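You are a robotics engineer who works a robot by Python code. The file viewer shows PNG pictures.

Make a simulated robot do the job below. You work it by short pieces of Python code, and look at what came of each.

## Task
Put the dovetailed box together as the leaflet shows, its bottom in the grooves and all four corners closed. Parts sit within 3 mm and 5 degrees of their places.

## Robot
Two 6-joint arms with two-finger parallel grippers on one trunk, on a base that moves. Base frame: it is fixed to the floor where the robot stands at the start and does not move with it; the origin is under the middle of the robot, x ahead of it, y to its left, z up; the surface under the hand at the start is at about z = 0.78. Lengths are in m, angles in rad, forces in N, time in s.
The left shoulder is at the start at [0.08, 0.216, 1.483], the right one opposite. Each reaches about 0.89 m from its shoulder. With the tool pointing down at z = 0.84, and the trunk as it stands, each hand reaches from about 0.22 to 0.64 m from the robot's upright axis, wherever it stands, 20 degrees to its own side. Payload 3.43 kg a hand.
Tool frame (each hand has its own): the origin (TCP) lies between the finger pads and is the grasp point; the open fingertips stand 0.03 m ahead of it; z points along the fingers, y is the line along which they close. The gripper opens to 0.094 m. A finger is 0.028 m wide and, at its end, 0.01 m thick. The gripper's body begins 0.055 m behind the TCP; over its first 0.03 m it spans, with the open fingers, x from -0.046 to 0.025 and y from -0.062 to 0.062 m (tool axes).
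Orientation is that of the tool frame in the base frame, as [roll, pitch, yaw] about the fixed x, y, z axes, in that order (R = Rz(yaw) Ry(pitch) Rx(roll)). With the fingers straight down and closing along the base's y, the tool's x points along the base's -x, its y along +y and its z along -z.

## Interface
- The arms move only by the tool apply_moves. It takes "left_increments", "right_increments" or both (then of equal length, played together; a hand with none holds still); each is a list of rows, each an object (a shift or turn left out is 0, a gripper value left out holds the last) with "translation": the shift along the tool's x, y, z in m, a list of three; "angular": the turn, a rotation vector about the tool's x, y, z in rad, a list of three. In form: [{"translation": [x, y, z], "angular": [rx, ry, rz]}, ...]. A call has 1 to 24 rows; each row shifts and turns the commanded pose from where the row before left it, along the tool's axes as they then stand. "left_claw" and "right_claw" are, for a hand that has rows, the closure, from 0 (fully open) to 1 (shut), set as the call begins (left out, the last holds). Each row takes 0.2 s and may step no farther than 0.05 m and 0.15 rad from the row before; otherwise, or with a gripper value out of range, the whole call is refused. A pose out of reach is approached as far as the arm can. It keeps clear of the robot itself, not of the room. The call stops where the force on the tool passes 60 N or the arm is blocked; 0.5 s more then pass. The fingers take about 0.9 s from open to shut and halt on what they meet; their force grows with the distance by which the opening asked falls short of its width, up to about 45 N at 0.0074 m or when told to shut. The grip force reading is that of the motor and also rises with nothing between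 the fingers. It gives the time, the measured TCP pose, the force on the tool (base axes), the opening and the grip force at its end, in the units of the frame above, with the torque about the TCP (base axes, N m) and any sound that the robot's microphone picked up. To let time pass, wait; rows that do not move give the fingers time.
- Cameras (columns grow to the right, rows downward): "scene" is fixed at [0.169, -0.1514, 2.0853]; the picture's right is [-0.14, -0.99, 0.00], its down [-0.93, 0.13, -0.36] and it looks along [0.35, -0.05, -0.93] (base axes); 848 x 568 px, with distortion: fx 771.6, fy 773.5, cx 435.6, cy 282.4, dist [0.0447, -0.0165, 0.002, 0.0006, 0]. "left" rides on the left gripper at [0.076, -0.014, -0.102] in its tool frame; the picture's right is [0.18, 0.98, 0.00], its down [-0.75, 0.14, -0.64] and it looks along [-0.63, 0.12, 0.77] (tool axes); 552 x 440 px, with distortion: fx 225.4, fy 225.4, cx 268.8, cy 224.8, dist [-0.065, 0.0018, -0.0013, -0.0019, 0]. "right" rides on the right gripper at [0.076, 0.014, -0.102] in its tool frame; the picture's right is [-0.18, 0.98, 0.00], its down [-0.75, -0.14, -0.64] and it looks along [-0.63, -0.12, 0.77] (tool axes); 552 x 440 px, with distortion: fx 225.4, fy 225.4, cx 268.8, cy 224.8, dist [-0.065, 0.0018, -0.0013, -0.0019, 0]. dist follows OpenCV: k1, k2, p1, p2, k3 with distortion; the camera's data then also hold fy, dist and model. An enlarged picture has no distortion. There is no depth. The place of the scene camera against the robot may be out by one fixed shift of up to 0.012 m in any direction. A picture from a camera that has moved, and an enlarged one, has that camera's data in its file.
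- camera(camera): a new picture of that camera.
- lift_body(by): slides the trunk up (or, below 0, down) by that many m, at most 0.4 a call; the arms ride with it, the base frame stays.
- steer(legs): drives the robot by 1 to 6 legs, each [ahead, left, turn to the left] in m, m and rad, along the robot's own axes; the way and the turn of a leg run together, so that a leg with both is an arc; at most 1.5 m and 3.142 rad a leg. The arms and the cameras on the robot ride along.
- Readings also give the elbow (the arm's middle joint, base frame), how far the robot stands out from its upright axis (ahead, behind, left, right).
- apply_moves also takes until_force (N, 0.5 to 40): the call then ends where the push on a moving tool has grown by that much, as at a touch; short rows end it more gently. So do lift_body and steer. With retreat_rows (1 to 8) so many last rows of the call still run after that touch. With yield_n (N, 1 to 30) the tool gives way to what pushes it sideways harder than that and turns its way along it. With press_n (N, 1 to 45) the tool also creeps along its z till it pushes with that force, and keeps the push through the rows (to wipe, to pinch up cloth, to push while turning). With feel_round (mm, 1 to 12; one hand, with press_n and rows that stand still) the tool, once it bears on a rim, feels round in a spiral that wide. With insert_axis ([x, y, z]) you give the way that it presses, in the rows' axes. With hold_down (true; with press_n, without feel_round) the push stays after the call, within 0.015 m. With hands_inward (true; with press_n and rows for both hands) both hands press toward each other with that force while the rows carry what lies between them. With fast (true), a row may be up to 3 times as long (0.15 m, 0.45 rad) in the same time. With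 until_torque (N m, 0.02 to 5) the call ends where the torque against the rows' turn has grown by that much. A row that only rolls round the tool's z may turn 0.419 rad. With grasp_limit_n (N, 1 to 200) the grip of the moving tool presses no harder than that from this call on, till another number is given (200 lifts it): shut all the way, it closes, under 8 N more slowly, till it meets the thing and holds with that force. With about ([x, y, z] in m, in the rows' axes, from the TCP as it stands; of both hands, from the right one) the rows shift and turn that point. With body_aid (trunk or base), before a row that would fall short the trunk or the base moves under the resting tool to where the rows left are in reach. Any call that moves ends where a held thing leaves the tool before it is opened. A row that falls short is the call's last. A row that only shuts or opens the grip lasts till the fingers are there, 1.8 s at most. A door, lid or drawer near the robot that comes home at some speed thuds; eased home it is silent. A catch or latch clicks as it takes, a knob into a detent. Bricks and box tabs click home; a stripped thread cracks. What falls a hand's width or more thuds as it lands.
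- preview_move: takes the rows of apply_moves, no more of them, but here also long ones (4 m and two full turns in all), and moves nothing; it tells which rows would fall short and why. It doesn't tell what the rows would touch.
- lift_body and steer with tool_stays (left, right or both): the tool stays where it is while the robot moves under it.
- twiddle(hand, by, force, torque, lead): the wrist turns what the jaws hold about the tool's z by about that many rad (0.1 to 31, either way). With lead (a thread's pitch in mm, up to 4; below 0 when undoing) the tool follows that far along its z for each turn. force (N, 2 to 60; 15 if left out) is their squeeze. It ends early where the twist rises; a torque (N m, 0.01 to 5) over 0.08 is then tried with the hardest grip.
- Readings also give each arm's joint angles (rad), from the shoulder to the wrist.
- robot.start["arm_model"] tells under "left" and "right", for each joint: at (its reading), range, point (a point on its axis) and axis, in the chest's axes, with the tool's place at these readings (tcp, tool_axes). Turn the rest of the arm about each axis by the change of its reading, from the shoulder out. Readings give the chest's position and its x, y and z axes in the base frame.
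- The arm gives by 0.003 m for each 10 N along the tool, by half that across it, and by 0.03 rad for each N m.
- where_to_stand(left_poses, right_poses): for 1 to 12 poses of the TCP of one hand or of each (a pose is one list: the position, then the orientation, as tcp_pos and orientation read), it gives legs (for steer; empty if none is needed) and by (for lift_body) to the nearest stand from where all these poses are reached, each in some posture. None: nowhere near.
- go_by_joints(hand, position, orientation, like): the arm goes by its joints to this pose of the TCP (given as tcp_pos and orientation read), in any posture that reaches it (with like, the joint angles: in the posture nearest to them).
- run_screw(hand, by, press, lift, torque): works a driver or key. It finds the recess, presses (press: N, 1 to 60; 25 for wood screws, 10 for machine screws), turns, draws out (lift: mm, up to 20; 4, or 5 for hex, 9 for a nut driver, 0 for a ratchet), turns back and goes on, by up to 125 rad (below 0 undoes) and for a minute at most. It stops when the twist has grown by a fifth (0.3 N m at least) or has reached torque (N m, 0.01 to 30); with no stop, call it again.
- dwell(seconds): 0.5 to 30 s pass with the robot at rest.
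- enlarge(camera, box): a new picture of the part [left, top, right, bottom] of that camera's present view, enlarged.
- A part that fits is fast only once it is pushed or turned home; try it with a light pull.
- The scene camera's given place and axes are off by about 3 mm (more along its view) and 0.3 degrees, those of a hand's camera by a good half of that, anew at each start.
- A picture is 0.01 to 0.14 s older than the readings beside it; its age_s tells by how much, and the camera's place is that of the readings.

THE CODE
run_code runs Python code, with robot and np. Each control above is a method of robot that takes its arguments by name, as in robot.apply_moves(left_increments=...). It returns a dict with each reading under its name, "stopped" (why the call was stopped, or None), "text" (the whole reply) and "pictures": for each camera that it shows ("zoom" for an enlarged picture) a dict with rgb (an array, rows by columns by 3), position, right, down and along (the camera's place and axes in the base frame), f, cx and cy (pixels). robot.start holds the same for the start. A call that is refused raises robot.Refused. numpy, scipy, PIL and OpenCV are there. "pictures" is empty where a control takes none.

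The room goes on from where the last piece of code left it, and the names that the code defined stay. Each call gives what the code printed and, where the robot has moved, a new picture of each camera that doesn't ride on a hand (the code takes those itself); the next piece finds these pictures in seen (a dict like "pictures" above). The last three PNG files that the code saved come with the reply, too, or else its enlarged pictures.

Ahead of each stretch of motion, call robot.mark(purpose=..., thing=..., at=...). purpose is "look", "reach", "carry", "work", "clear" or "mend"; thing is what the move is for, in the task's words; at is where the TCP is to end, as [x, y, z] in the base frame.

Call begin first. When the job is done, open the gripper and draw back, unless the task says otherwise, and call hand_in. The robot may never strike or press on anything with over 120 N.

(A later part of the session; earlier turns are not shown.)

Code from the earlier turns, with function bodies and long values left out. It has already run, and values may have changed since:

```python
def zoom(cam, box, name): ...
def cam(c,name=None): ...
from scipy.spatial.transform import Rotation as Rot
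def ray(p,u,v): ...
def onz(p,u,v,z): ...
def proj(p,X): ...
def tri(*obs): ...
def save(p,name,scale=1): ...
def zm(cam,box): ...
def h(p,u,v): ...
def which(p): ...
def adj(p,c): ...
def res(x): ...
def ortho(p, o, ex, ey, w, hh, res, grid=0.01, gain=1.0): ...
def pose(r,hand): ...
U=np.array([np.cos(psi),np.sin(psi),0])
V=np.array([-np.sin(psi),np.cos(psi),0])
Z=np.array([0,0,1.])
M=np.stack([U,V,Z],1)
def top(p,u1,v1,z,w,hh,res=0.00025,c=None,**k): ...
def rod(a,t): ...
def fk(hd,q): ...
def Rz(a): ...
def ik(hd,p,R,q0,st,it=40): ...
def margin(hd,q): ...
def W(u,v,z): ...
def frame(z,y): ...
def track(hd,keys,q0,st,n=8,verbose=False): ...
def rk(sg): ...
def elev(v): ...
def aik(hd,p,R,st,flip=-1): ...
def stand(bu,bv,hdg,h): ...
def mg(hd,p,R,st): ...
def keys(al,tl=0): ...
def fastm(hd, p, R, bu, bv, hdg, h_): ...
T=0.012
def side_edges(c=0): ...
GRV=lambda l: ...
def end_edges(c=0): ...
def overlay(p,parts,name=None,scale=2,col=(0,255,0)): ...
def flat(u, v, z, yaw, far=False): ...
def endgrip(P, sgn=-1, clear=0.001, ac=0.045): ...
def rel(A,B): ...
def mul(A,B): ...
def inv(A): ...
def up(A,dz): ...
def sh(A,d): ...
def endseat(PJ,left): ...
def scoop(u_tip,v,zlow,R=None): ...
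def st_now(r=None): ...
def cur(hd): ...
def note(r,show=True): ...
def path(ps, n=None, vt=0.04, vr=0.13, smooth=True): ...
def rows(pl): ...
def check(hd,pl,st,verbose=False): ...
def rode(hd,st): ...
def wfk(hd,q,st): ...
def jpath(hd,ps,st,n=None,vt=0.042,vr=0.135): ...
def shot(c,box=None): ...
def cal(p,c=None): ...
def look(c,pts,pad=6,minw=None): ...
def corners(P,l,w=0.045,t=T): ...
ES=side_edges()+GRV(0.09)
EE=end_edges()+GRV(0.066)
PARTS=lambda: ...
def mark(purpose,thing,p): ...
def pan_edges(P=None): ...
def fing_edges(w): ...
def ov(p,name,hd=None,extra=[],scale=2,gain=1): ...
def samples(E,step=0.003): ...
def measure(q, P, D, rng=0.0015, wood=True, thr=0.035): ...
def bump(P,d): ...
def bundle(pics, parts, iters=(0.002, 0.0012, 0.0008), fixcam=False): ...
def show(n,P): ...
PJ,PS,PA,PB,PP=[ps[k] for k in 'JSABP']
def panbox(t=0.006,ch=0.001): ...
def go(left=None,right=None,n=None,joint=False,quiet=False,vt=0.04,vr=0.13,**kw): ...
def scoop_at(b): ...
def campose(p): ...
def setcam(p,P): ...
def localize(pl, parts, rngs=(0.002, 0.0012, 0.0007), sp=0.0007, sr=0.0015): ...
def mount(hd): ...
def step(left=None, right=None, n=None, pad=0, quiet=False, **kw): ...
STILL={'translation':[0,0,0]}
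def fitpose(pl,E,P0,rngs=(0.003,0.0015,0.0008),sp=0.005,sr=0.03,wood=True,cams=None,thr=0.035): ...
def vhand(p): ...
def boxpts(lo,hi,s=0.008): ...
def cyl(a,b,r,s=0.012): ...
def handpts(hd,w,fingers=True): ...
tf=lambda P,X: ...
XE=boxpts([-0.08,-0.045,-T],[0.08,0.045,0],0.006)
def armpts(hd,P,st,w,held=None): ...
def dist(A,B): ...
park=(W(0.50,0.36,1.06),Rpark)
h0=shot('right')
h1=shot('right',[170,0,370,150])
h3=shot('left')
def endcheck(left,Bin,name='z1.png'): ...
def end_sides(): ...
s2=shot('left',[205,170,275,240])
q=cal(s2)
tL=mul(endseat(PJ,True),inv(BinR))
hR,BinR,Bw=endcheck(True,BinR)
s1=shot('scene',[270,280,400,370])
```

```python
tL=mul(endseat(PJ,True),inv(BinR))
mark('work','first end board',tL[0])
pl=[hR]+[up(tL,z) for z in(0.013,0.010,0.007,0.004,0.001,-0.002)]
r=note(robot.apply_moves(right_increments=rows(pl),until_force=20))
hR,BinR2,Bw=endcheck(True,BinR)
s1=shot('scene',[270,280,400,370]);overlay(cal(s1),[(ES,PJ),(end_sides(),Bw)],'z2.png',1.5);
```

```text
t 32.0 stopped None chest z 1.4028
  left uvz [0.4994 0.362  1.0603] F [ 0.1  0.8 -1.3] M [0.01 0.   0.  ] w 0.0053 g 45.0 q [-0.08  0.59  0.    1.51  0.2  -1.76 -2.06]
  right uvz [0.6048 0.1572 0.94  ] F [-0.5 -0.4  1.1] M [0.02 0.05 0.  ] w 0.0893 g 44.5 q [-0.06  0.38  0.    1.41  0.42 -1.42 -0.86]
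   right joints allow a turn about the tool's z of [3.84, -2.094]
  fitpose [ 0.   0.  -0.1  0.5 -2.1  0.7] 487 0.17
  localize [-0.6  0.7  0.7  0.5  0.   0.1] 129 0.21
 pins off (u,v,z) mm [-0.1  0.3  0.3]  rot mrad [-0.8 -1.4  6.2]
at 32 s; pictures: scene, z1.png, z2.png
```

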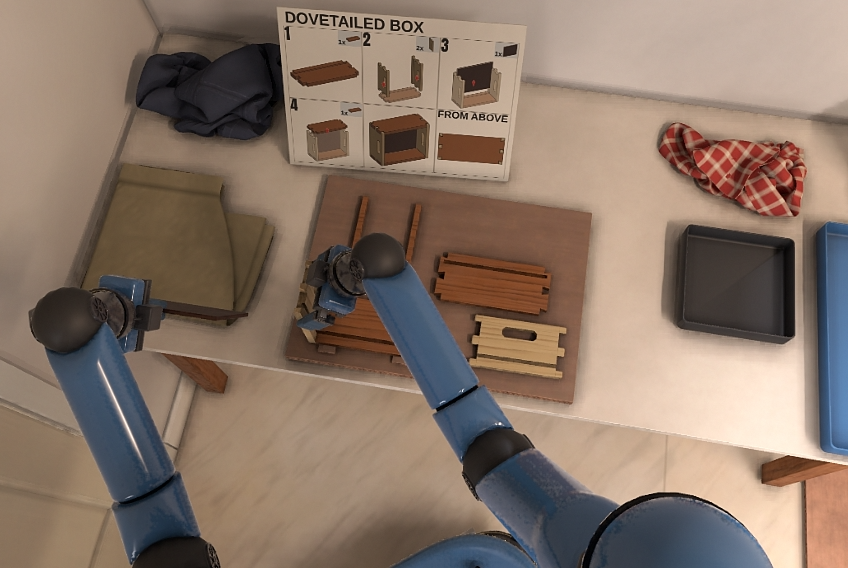

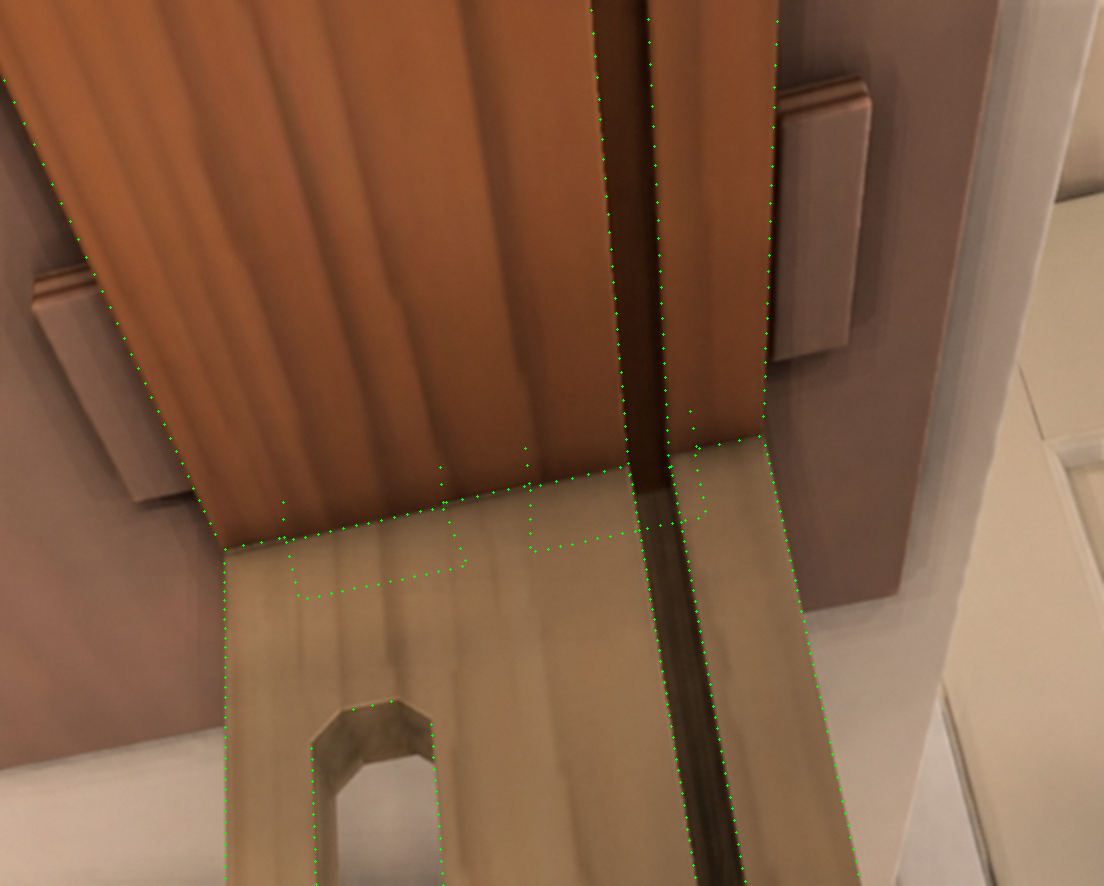

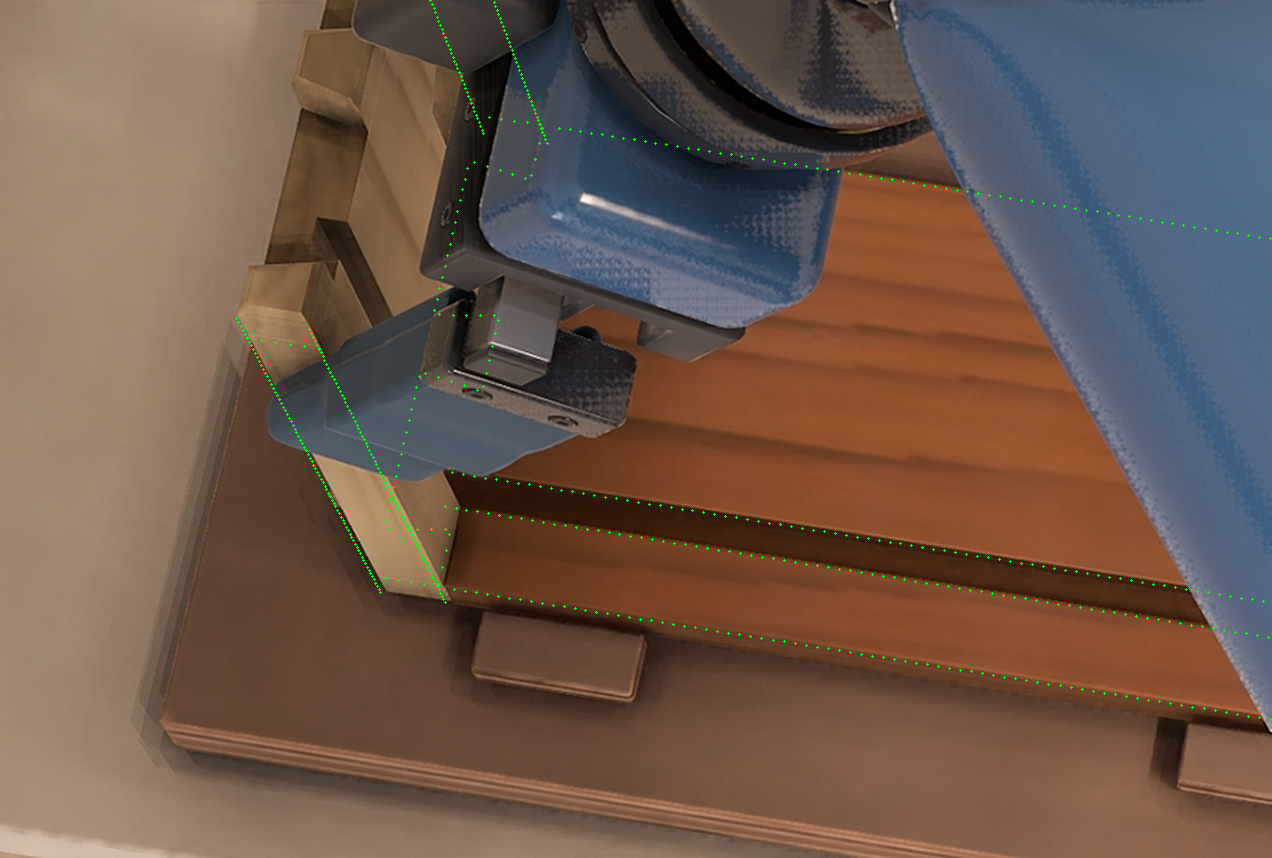

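```python
dn=hR[1].T@(-Z)
r=note(robot.apply_moves(right_increments=[{'translation':[float(x) for x in dn*0.002]}]*5,until_force=25));print(r['text'][-300:])
hR,BinR2,Bw=endcheck(True,BinR)
```

```text
t 33.3 stopped None chest z 1.4038
  left uvz [0.499  0.3595 1.0619] F [ 0.8 -0.3 -1.4] M [-0.02  0.02 -0.03] w 0.0053 g 45.2 q [-0.08  0.58  0.    1.51  0.2  -1.76 -2.05]
  right uvz [0.6056 0.1563 0.9402] F [-0.4 -2.  19.2] M [0.06 0.34 0.04] w 0.0893 g 44.9 q [-0.06  0.38  0.    1.4   0.43 -1.41 -0.87]
   right joints allow a turn about the tool's z of [3.84, -2.094]
out the tool's z of: [3.84, -2.094]
trunk travel left (down, up): [-0.737, 0.103]
robot x, y, heading: [-0.0032, -0.1452, 0.332]
stands out: [0.698, 0.364, 0.383, 0.357]
chest position: [-0.0047, -0.1455, 1.4038]
chest axes: [[0.9451, 0.3268, 0.0017], [-0.3268, 0.9451, 0.0], [-0.0016, -0.0005, 1.0]]
  fitpose [ 0.   0.  -0.1  0.8 -2.   1.1] 490 0.17
  localize [-0.1  0.2 -0.3 -0.  -0.1  0.1] 129 0.2
 pins off (u,v,z) mm [-0.1  0.2  0.3]  rot mrad [10.6  0.4  4.8]
at 33 s; pictures: scene, z1.png
```

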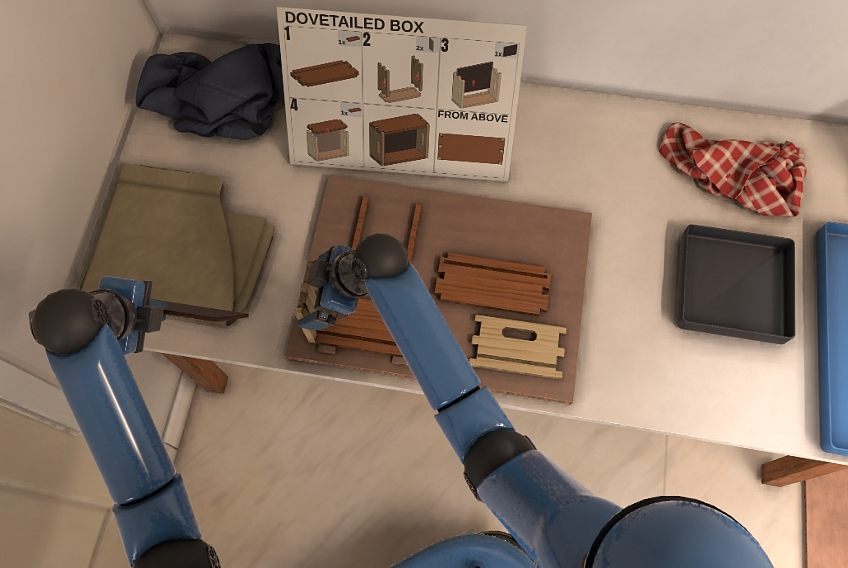

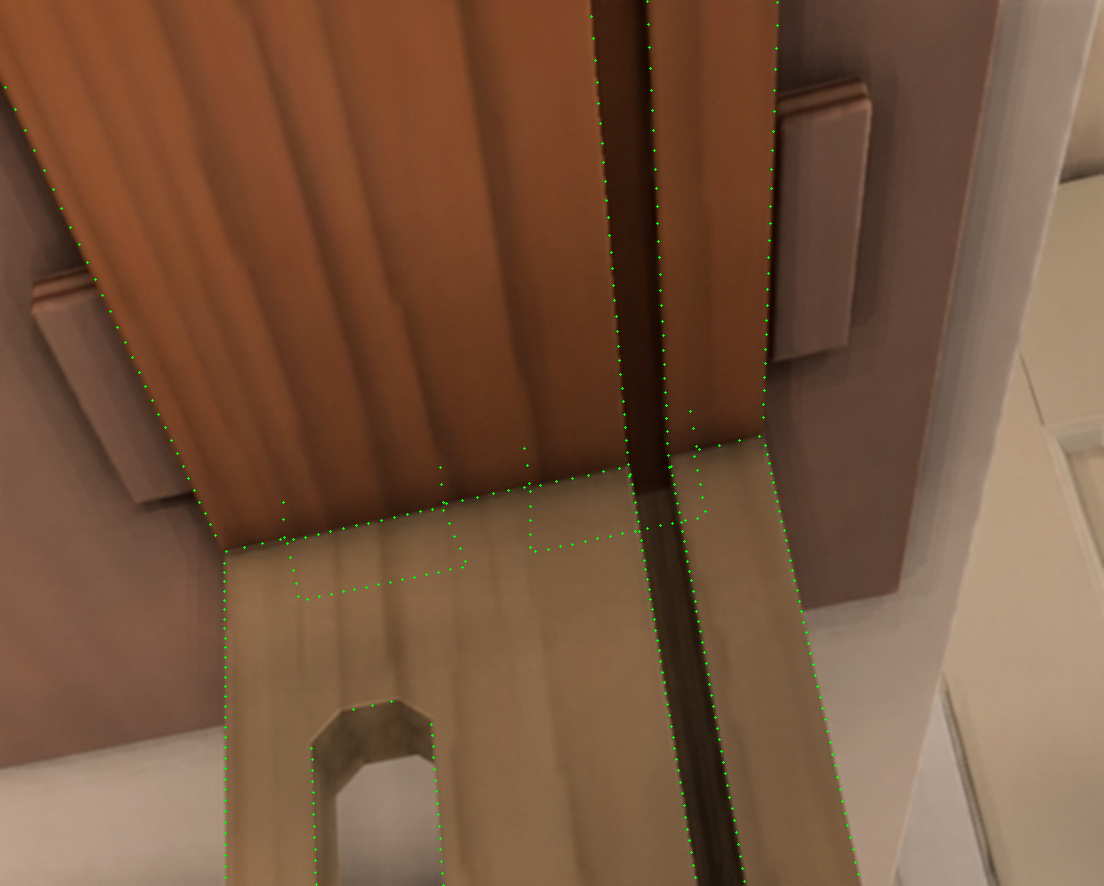

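```python
k0=shot('right',[170,0,370,150]);sk0=shot('scene',[290,290,431,385])
r=note(robot.apply_moves(right_increments=[{'translation':[float(x) for x in -dn*d_]} for d_ in(0.006,0.004,0.0025,0.002)]+[STILL]*3))
k1=shot('right',[170,0,370,150]);sk1=shot('scene',[290,290,431,385])
save(k1,'z1.png',2);overlay(cal(sk1),[(ES,PJ)],'z2.png',1.5);
```

```text
t 34.8 stopped None chest z 1.4037
  left uvz [0.4993 0.3612 1.0592] F [ 0.5  0.5 -1.6] M [ 0.03  0.05 -0.01] w 0.0053 g 45.0 q [-0.08  0.59  0.    1.51  0.2  -1.76 -2.05]
  right uvz [0.6055 0.1574 0.9434] F [-0.6 -0.1 -1.3] M [-0.03  0.01  0.  ] w 0.0893 g 45.1 q [-0.06  0.38  0.    1.42  0.42 -1.44 -0.86]
   left_mean force [-0.1, 0.01, -1.18]
   right_mean force [0.05, -0.3, -0.78]
   right joints allow a turn about the tool's z of [3.84, -2.094]
at 35 s; pictures: scene, z1.png, z2.png
```

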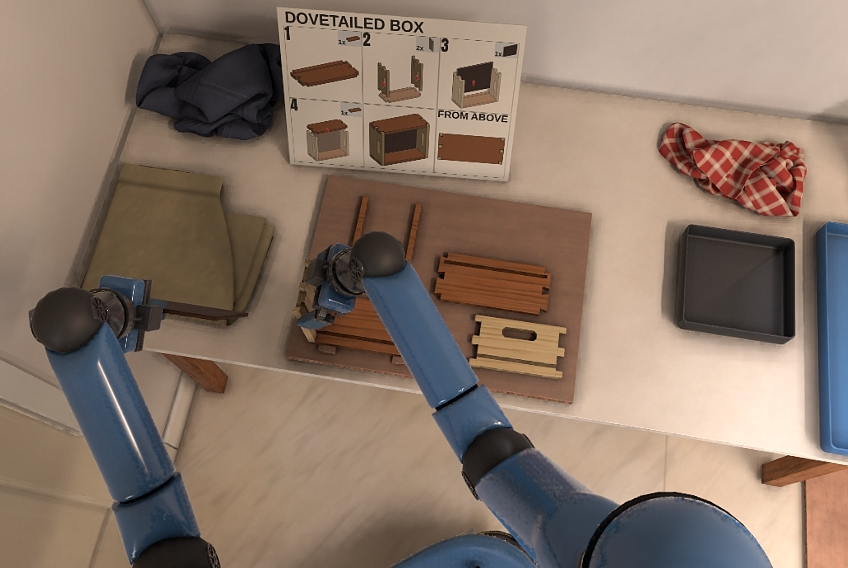

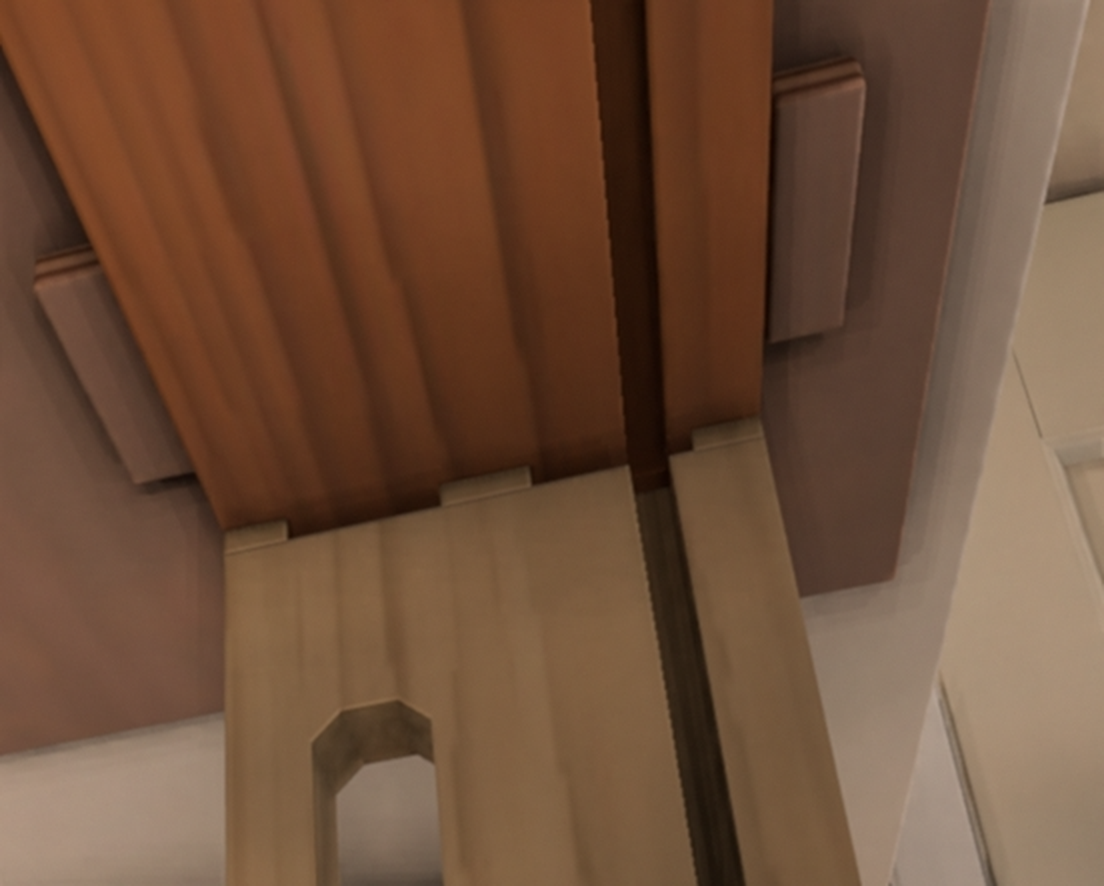

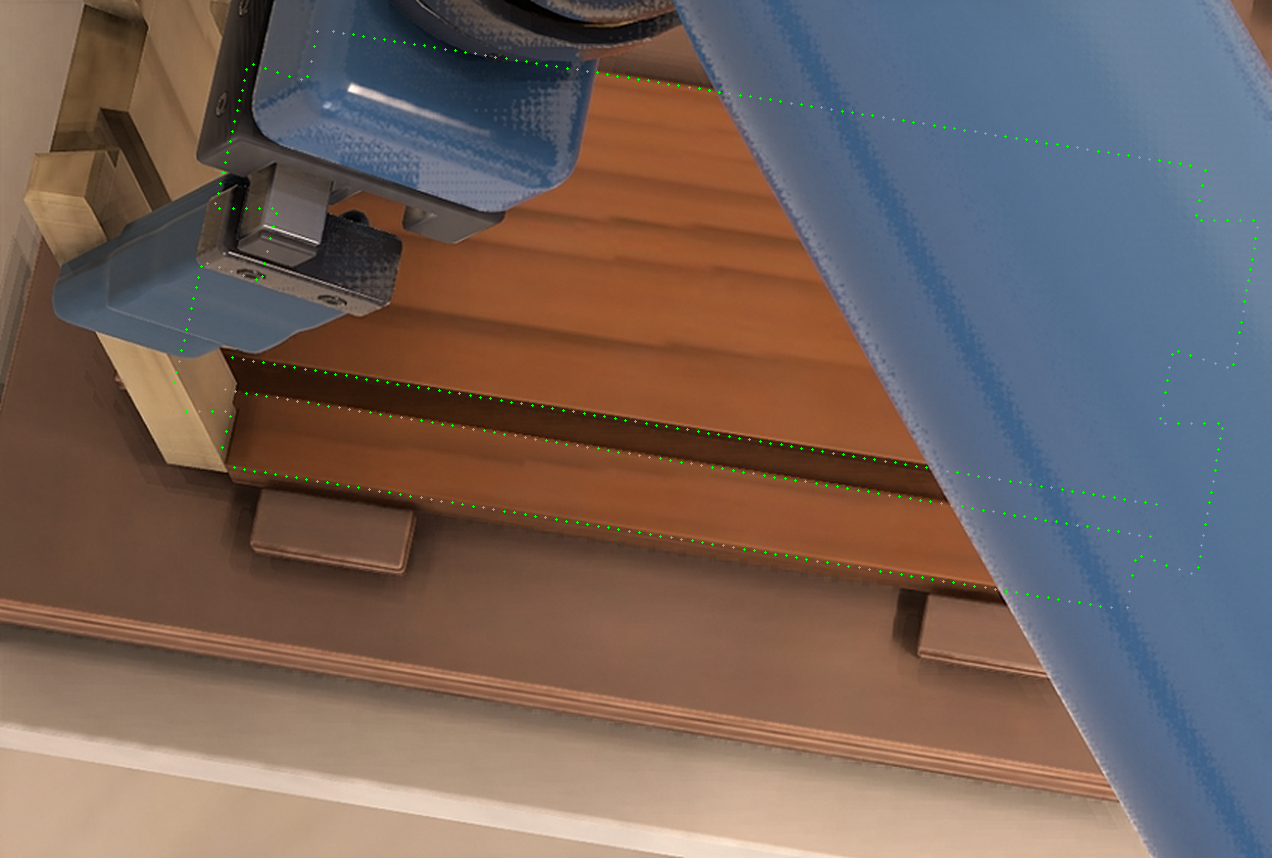

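```python
mv=lambda ds,a=dn:[{'translation':[float(x) for x in a*d_]} for d_ in ds]
r=note(robot.apply_moves(right_increments=mv([-0.003,-0.004,-0.002,0,0.002,0.003,0.003,0.003,0.002,0.002,0.002]),until_force=4))
hR,BinR2,Bw=endcheck(True,BinR)
```

```text
t 37.7 stopped stopped in row 11 (right hand): the force on the tool changed by as much as was asked; the commanded pose now lies on the row's line, as far along as the tool got chest z 1.4037
  left uvz [0.4989 0.3611 1.0591] F [ 0.4 -0.4 -0.7] M [0.03 0.02 0.  ] w 0.0053 g 44.9 q [-0.08  0.59  0.    1.51  0.2  -1.76 -2.05]
  right uvz [0.6049 0.1579 0.94  ] F [0.1 0.  0.3] M [ 0.02  0.06 -0.05] w 0.0893 g 45.3 q [-0.06  0.38  0.    1.41  0.42 -1.42 -0.86]
   right joints allow a turn about the tool's z of [3.84, -2.094]
   stopped in row 11 (right hand) the force on the tool changed by as much as was asked; the commanded pose now lies on the row's line, as far along as the tool got
  fitpose [ 0.   0.  -0.1  0.4 -2.   0.5] 487 0.17
  localize [-0.5  0.7 -0.1  0.3  0.2 -0.3] 129 0.18
 pins off (u,v,z) mm [-0.   0.1  0.5]  rot mrad [0.1 1.3 5.3]
at 38 s; pictures: scene, z1.png
```

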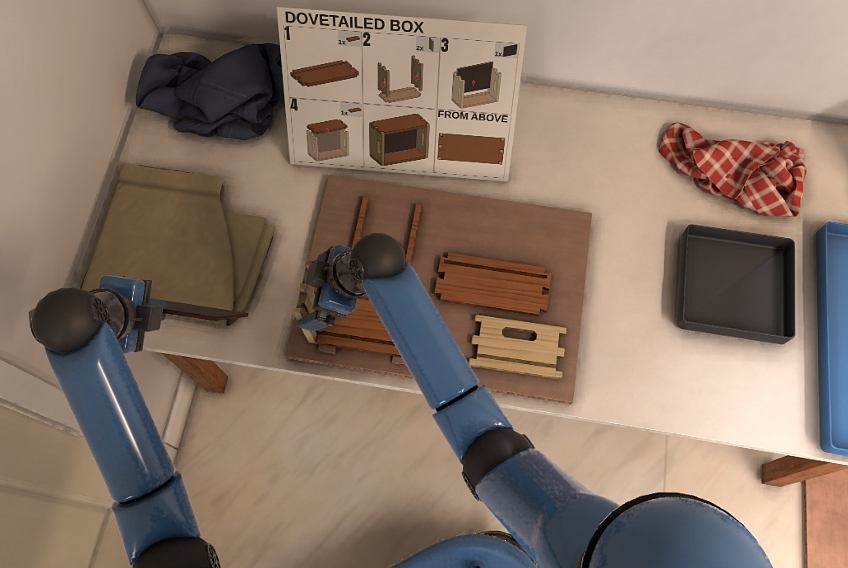

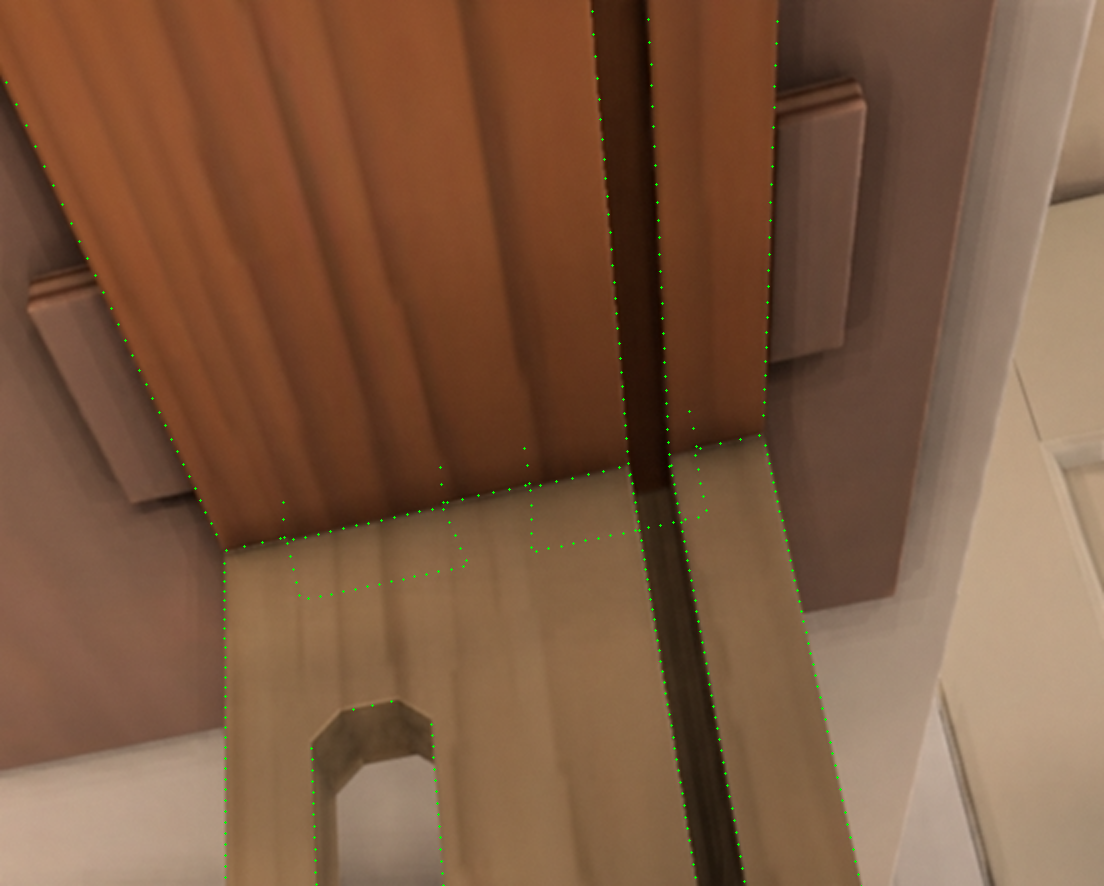

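```python
r=note(robot.apply_moves(right_increments=[STILL]*5,press_n=38,insert_axis=[float(x) for x in dn]));print(r['text'][:300])
hR,BinR2,Bw=endcheck(True,BinR)
```

```text
t 38.9 stopped None chest z 1.4039
  left uvz [0.4969 0.3582 1.0636] F [ 0.2  0.2 -1.3] M [ 0.    0.03 -0.01] w 0.0053 g 45.1 q [-0.08  0.58  0.    1.51  0.2  -1.76 -2.06]
  right uvz [0.6049 0.157  0.9388] F [-2.8 -3.9 35.9] M [0.4  0.32 0.28] w 0.0893 g 44.7 q [-0.05  0.38  0.    1.39  0.45 -1.39 -0.88]
   left_mean force [0.13, 0.05, -1.07]
   right_mean force [-1.88, -1.79, 23.03]
   right joints allow a turn about the tool's z of [3.84, -2.094]
t: 38.9
left_tcp_pos: [0.5809, 0.1943, 1.0636]
left_orientation: [2.748, -0.004, 1.27]
left_force: [0.2, 0.1, -1.3]
left_mean force: [0.13, 0.05, -1.07]
left_moment: [0.01, 0.03, -0.01]
left_width: 0.0053
left_grasp_force: 45.1
left_joint angles: [-0.077, 0.585, 0.0, 1.511, 0.204, -1.756, -2.056]
le
  fitpose [ 1.   0.4 -1.2 -7.1 25.7  4.6] 485 0.19
  localize [ 0.5 -0.1  0.8  0.2 -0.3 -0.5] 124 0.2
 pins off (u,v,z) mm [-0.   0.4  0.2]  rot mrad [3.3 0.3 4.7]
at 39 s; pictures: scene, z1.png
```

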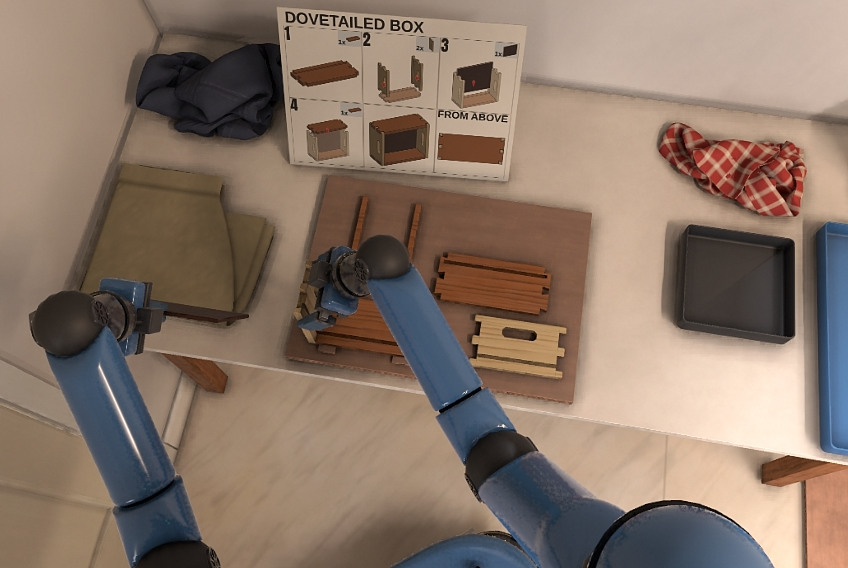

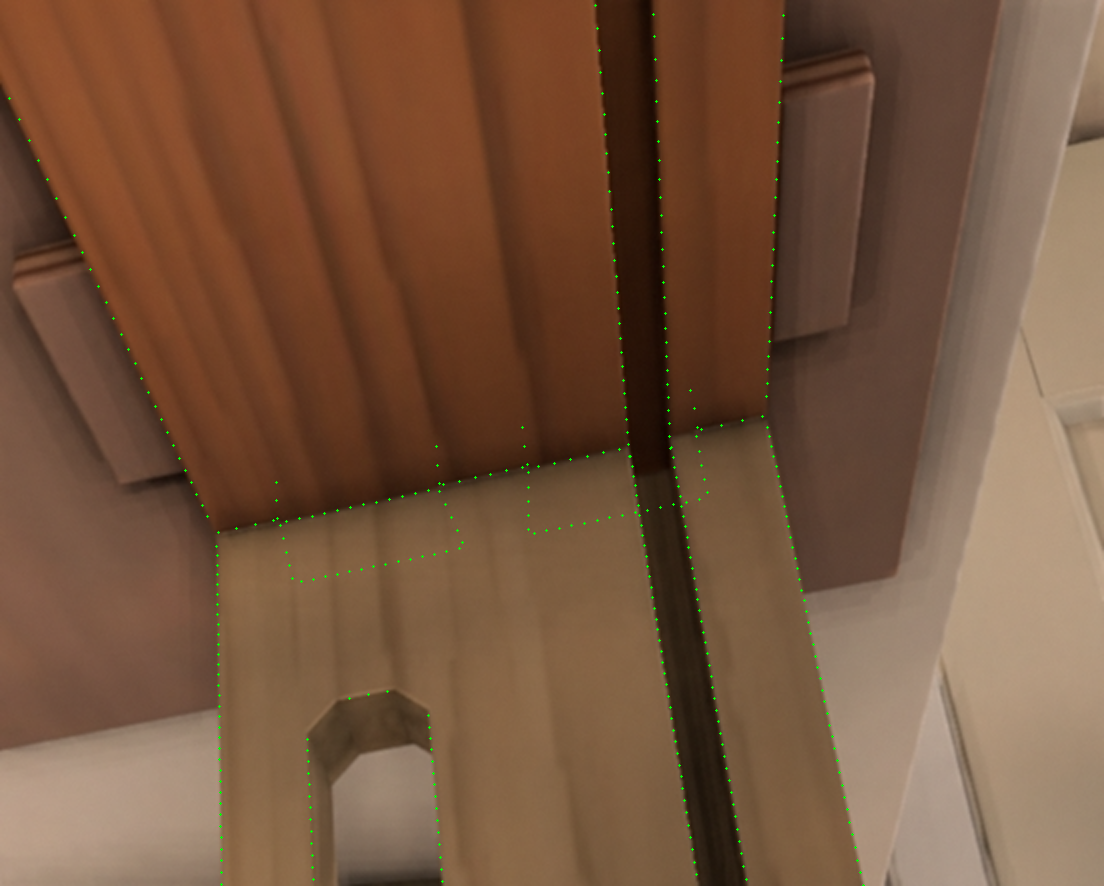

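```python
r=note(robot.apply_moves(right_increments=mv([-0.005,-0.005,-0.003])))
fz=r['right_force'][2];print(fz)
hR,BinR2,Bw=endcheck(True,BinR2)
```

```text
t 39.7 stopped None chest z 1.4031
  left uvz [0.4987 0.3604 1.0612] F [ 0.1  1.  -0.3] M [-0.    0.07  0.01] w 0.0053 g 44.9 q [-0.08  0.59  0.    1.51  0.2  -1.76 -2.05]
  right uvz [0.6044 0.1582 0.9388] F [-0.7  0.3 13.1] M [0.47 0.09 0.19] w 0.0893 g 44.6 q [-0.06  0.38  0.    1.41  0.44 -1.4  -0.87]
   right joints allow a turn about the tool's z of [3.84, -2.094]
13.1
  fitpose [ 0.  -0.  -0.  -0.4  0.9 -0.2] 488 0.18
  localize [ 0.5  0.5  1.7  0.6 -0.4 -0.5] 123 0.25
 pins off (u,v,z) mm [-0.1  0.4 -0. ]  rot mrad [-8.6 -1.1  2.1]
at 40 s; pictures: scene, z1.png
```

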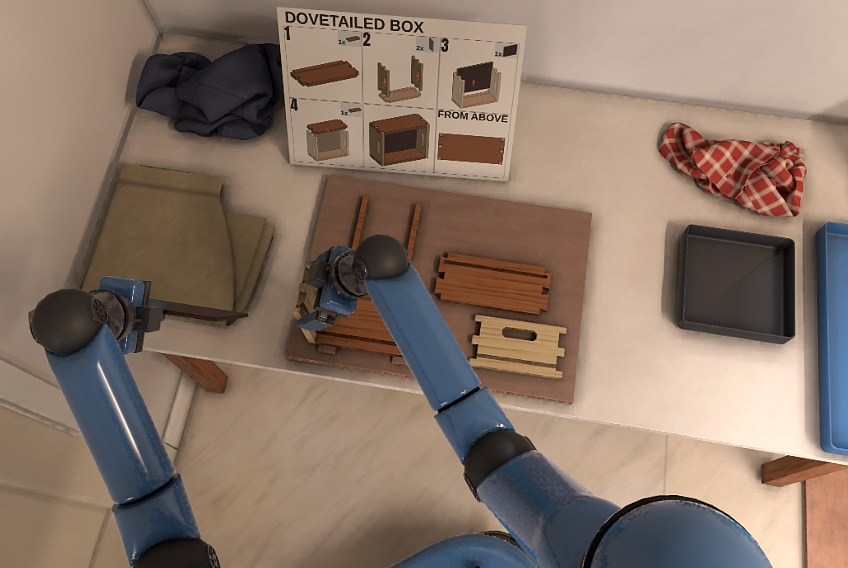

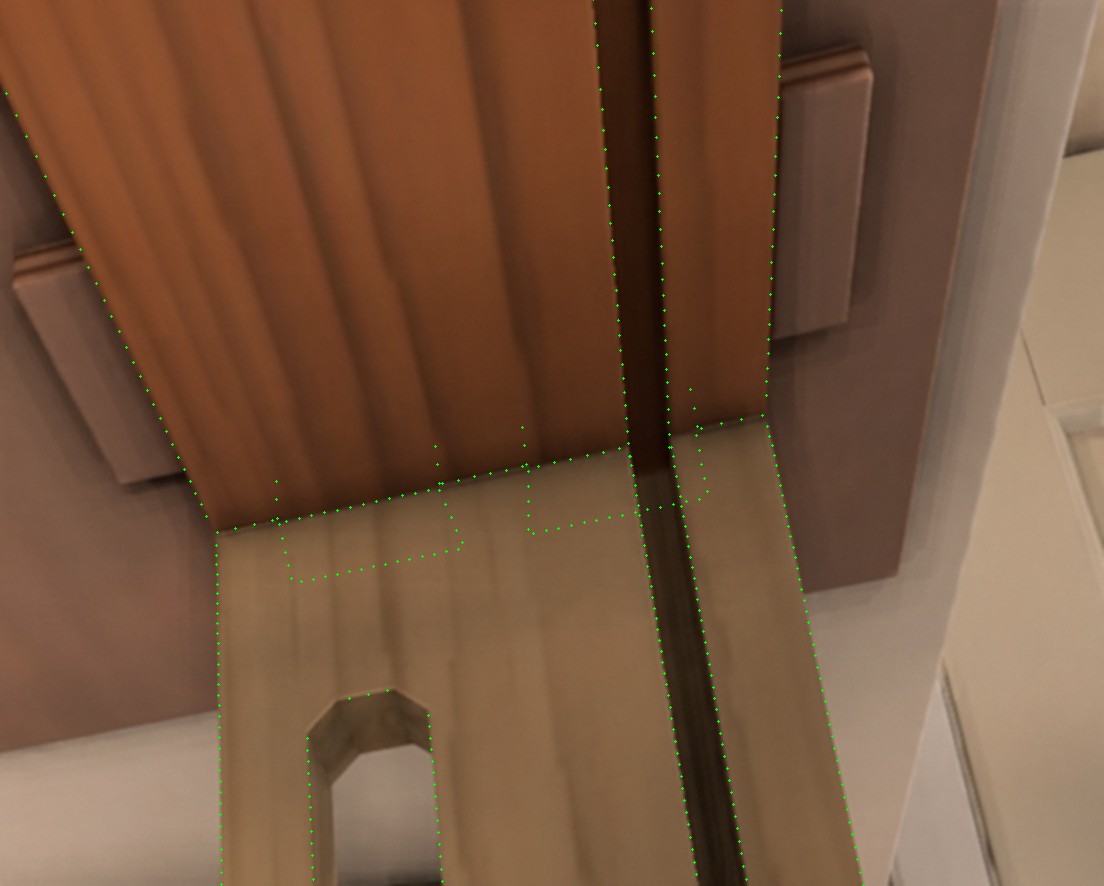

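```python
def about(P,c,rv,d=np.zeros(3)):
    R=Rot.from_rotvec(rv).as_matrix();return c+R@(P[0]-c)+d,R@P[1]
gc=hR[0]+hR[1]@[-0.007,0,0.024]
p1=about(hR,gc,U*0.014,-V*0.001+Z*0.005)
pl=[hR,p1,up(p1,0.003),up(p1,0.005)]
r=note(robot.apply_moves(right_increments=rows(pl)+[STILL]*3,until_force=17))
hR,BinR2,Bw=endcheck(True,BinR2)
```

```text
t 41.1 stopped None chest z 1.4024
  left uvz [0.5001 0.3605 1.0593] F [ 0.   0.2 -1.4] M [-0.    0.04 -0.02] w 0.0053 g 44.7 q [-0.08  0.59  0.    1.51  0.2  -1.76 -2.05]
  right uvz [0.6057 0.156  0.9397] F [ 1.1  2.4 -1.7] M [ 0.31 -0.06  0.03] w 0.0893 g 45.1 q [-0.06  0.38  0.    1.41  0.44 -1.41 -0.87]
   left_mean force [0.25, 0.13, -0.94]
   right_mean force [1.39, 2.31, -1.28]
   right joints allow a turn about the tool's z of [3.84, -2.094]
  fitpose [-0.1 -0.1  0.1  0.5 -1.6 -0.9] 488 0.18
  localize [-0.1 -0.5  0.1 -0.2 -0.  -0.2] 123 0.16
 pins off (u,v,z) mm [-0.  -0.   0.7]  rot mrad [-8.6  4.6  2.6]
at 41 s; pictures: scene, z1.png
```

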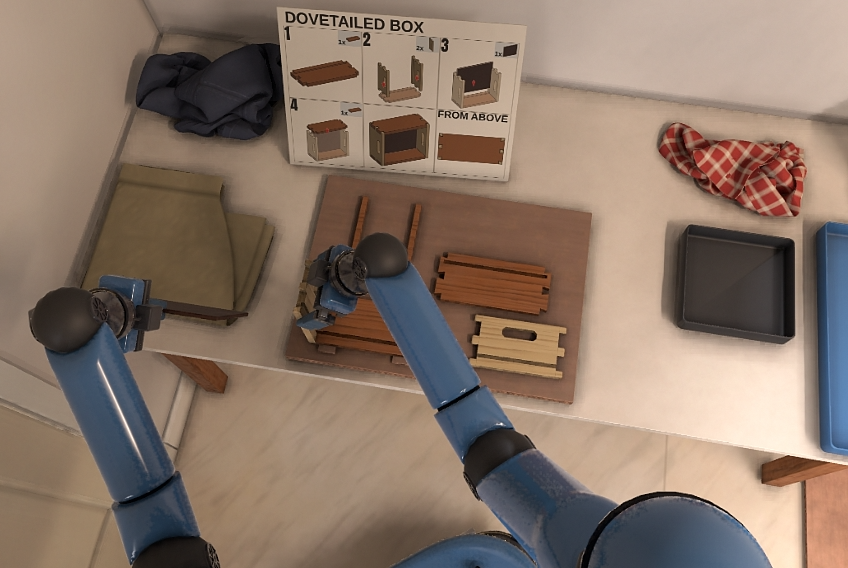

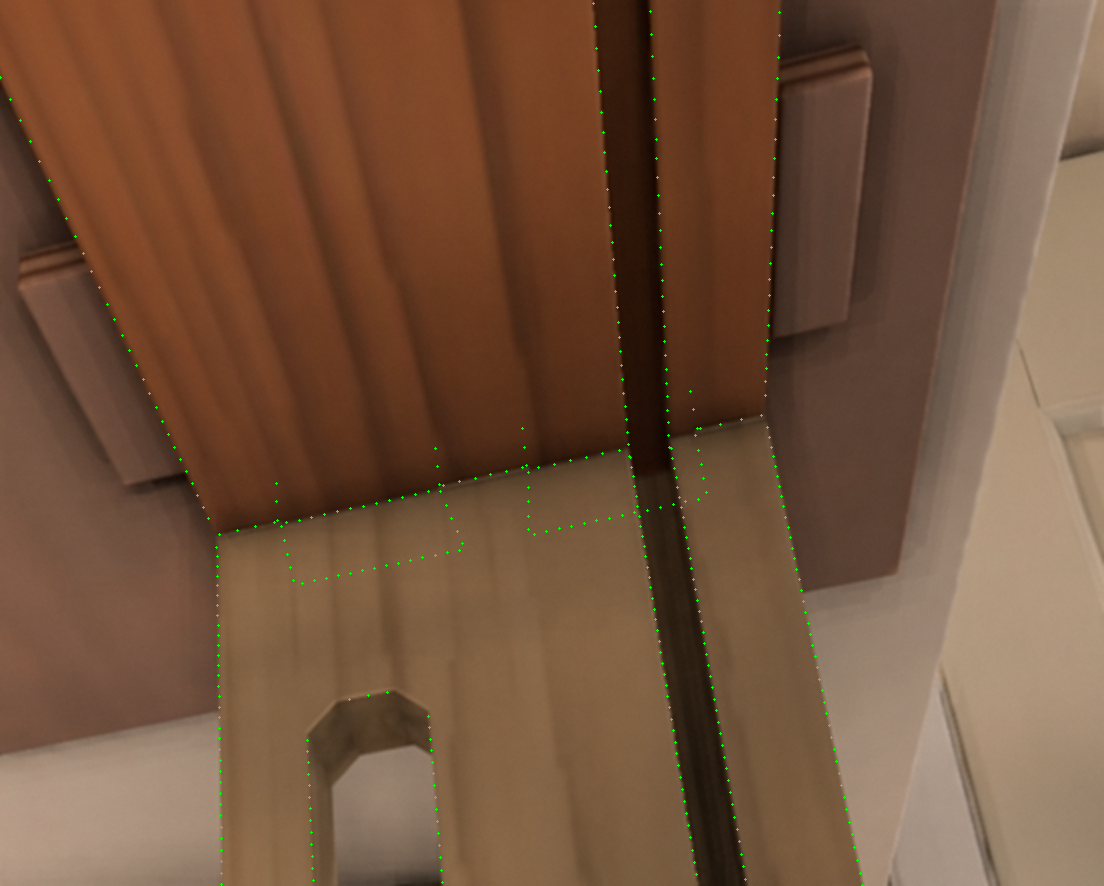

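```python
gc=hR[0]+hR[1]@[-0.007,0,0.024]
p1=about(hR,gc,U*0.016,Z*0.001+U*0.0004)
pl=[hR,p1,up(p1,0.001)]
r=note(robot.apply_moves(right_increments=rows(pl)+[STILL]*3,until_force=4))
hR,BinR2,Bw=endcheck(True,BinR2)
```

```text
t 42.3 stopped None chest z 1.4024
  left uvz [0.4999 0.3601 1.0592] F [-0.7  0.4  0.4] M [-0.01  0.04  0.  ] w 0.0053 g 45.2 q [-0.08  0.59  0.    1.51  0.2  -1.76 -2.05]
  right uvz [0.6061 0.1563 0.9427] F [ 0.1  0.3 -0.8] M [0.04 0.01 0.03] w 0.0893 g 44.8 q [-0.05  0.37  0.    1.42  0.45 -1.42 -0.87]
   left_mean force [-0.31, -0.38, -0.96]
   right_mean force [0.02, 0.21, -0.93]
   right joints allow a turn about the tool's z of [3.84, -2.094]
  fitpose [ 0.   0.   0.1 -0.4  1.6 -0. ] 491 0.19
  localize [-0.5  0.4  1.2  0.4 -0.1  0.2] 125 0.2
 pins off (u,v,z) mm [-0.  -0.1  3.6]  rot mrad [-2.4  9.   1.8]
at 42 s; pictures: scene, z1.png
```

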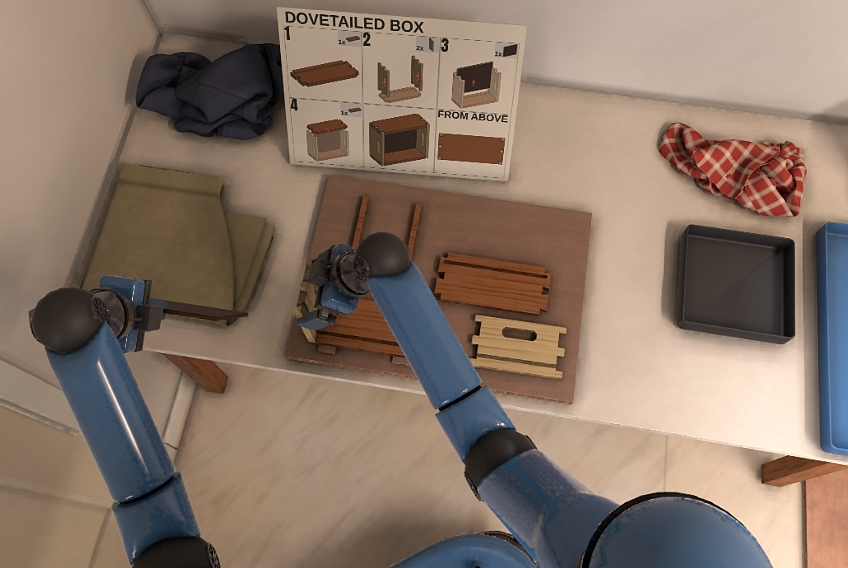

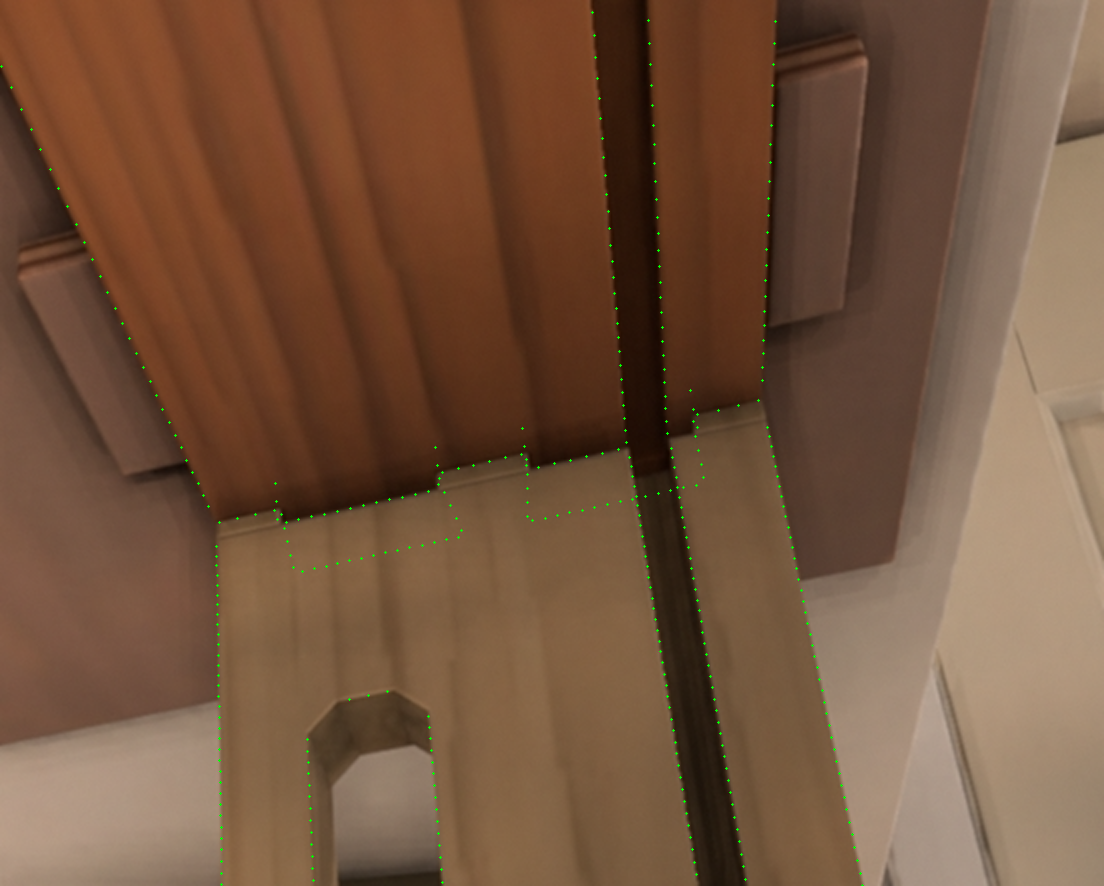

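```python
tL=mul(endseat(PJ,True),inv(BinR2))
pl=[hR]+[up(tL,z) for z in(0.001,-0.001,-0.003,-0.005,-0.007)]
r=note(robot.apply_moves(right_increments=rows(pl),until_force=8))
hR,BinR2,Bw=endcheck(True,BinR2)
st=st_now();c_=cur('right');gA=endgrip(PA)
back=sh(c_,-c_[1][:,2]*0.05)
pl1=path([c_,back],4);pl2=jpath('right',[back,up(gA,0.017)],st,23)
check('right',pl2,st);print(max(np.linalg.norm(x['angular']) for x in rows(pl2)))
XB=tf(endseat(PJ,True),XE)
for b in pl2[::2]+[pl2[-1]]:
    B_=armpts('right',b,st,0.094);print('%.3f'%dist(XB,B_),'low %.3f'%B_[:,2].min(),b[0]@M)
```

```text
t 43.8 stopped stopped in row 5 (right hand): the force on the tool changed by as much as was asked; the commanded pose now lies on the row's line, as far along as the tool got chest z 1.4024
  left uvz [0.4998 0.3603 1.059 ] F [-0.2  0.3 -0.5] M [ 0.01  0.01 -0.01] w 0.0053 g 44.6 q [-0.08  0.59  0.    1.51  0.21 -1.76 -2.05]
  right uvz [0.6055 0.1546 0.9387] F [ 1.1 -0.9  1.7] M [ 0.03 -0.02  0.02] w 0.0893 g 44.8 q [-0.06  0.36  0.    1.43  0.44 -1.4  -0.87]
   right joints allow a turn about the tool's z of [3.84, -2.094]
   stopped in row 5 (right hand) the force on the tool changed by as much as was asked; the commanded pose now lies on the row's line, as far along as the tool got
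  fitpose [-0.  -0.  -0.   1.  -2.   0.6] 486 0.18
  localize [ 1.3 -0.1  1.1  0.2 -0.9 -0.2] 122 0.25
 pins off (u,v,z) mm [-0.1  0.4  0.2]  rot mrad [ 1.5 -3.8 -6.4]
right n 23 min margins [0.87 1.34 0.98 1.93 0.24 1.81] maxstep 0.09 end [ 1.    0.19  1.17  0.93 -1.77  1.19]
0.14328086535839835
0.019 low 0.947 [0.6049 0.1269 0.9803]
0.036 low 0.926 [0.6184 0.0994 0.966 ]
0.062 low 0.899 [0.6327 0.0624 0.948 ]
0.090 low 0.876 [0.643  0.0253 0.9313]
0.121 low 0.857 [ 0.6495 -0.0113  0.9161]
0.154 low 0.842 [ 0.6525 -0.0471  0.9021]
0.191 low 0.827 [ 0.6522 -0.0818  0.8894]
0.223 low 0.816 [ 0.649  -0.1151  0.878 ]
0.259 low 0.809 [ 0.6432 -0.1468  0.8679]
0.295 low 0.807 [ 0.635  -0.1767  0.8589]
0.332 low 0.808 [ 0.6249 -0.2048  0.8512]
0.369 low 0.814 [ 0.613  -0.231   0.8446]
0.377 low 0.815 [ 0.6098 -0.2372  0.8432]
at 44 s; pictures: scene, z1.png
```

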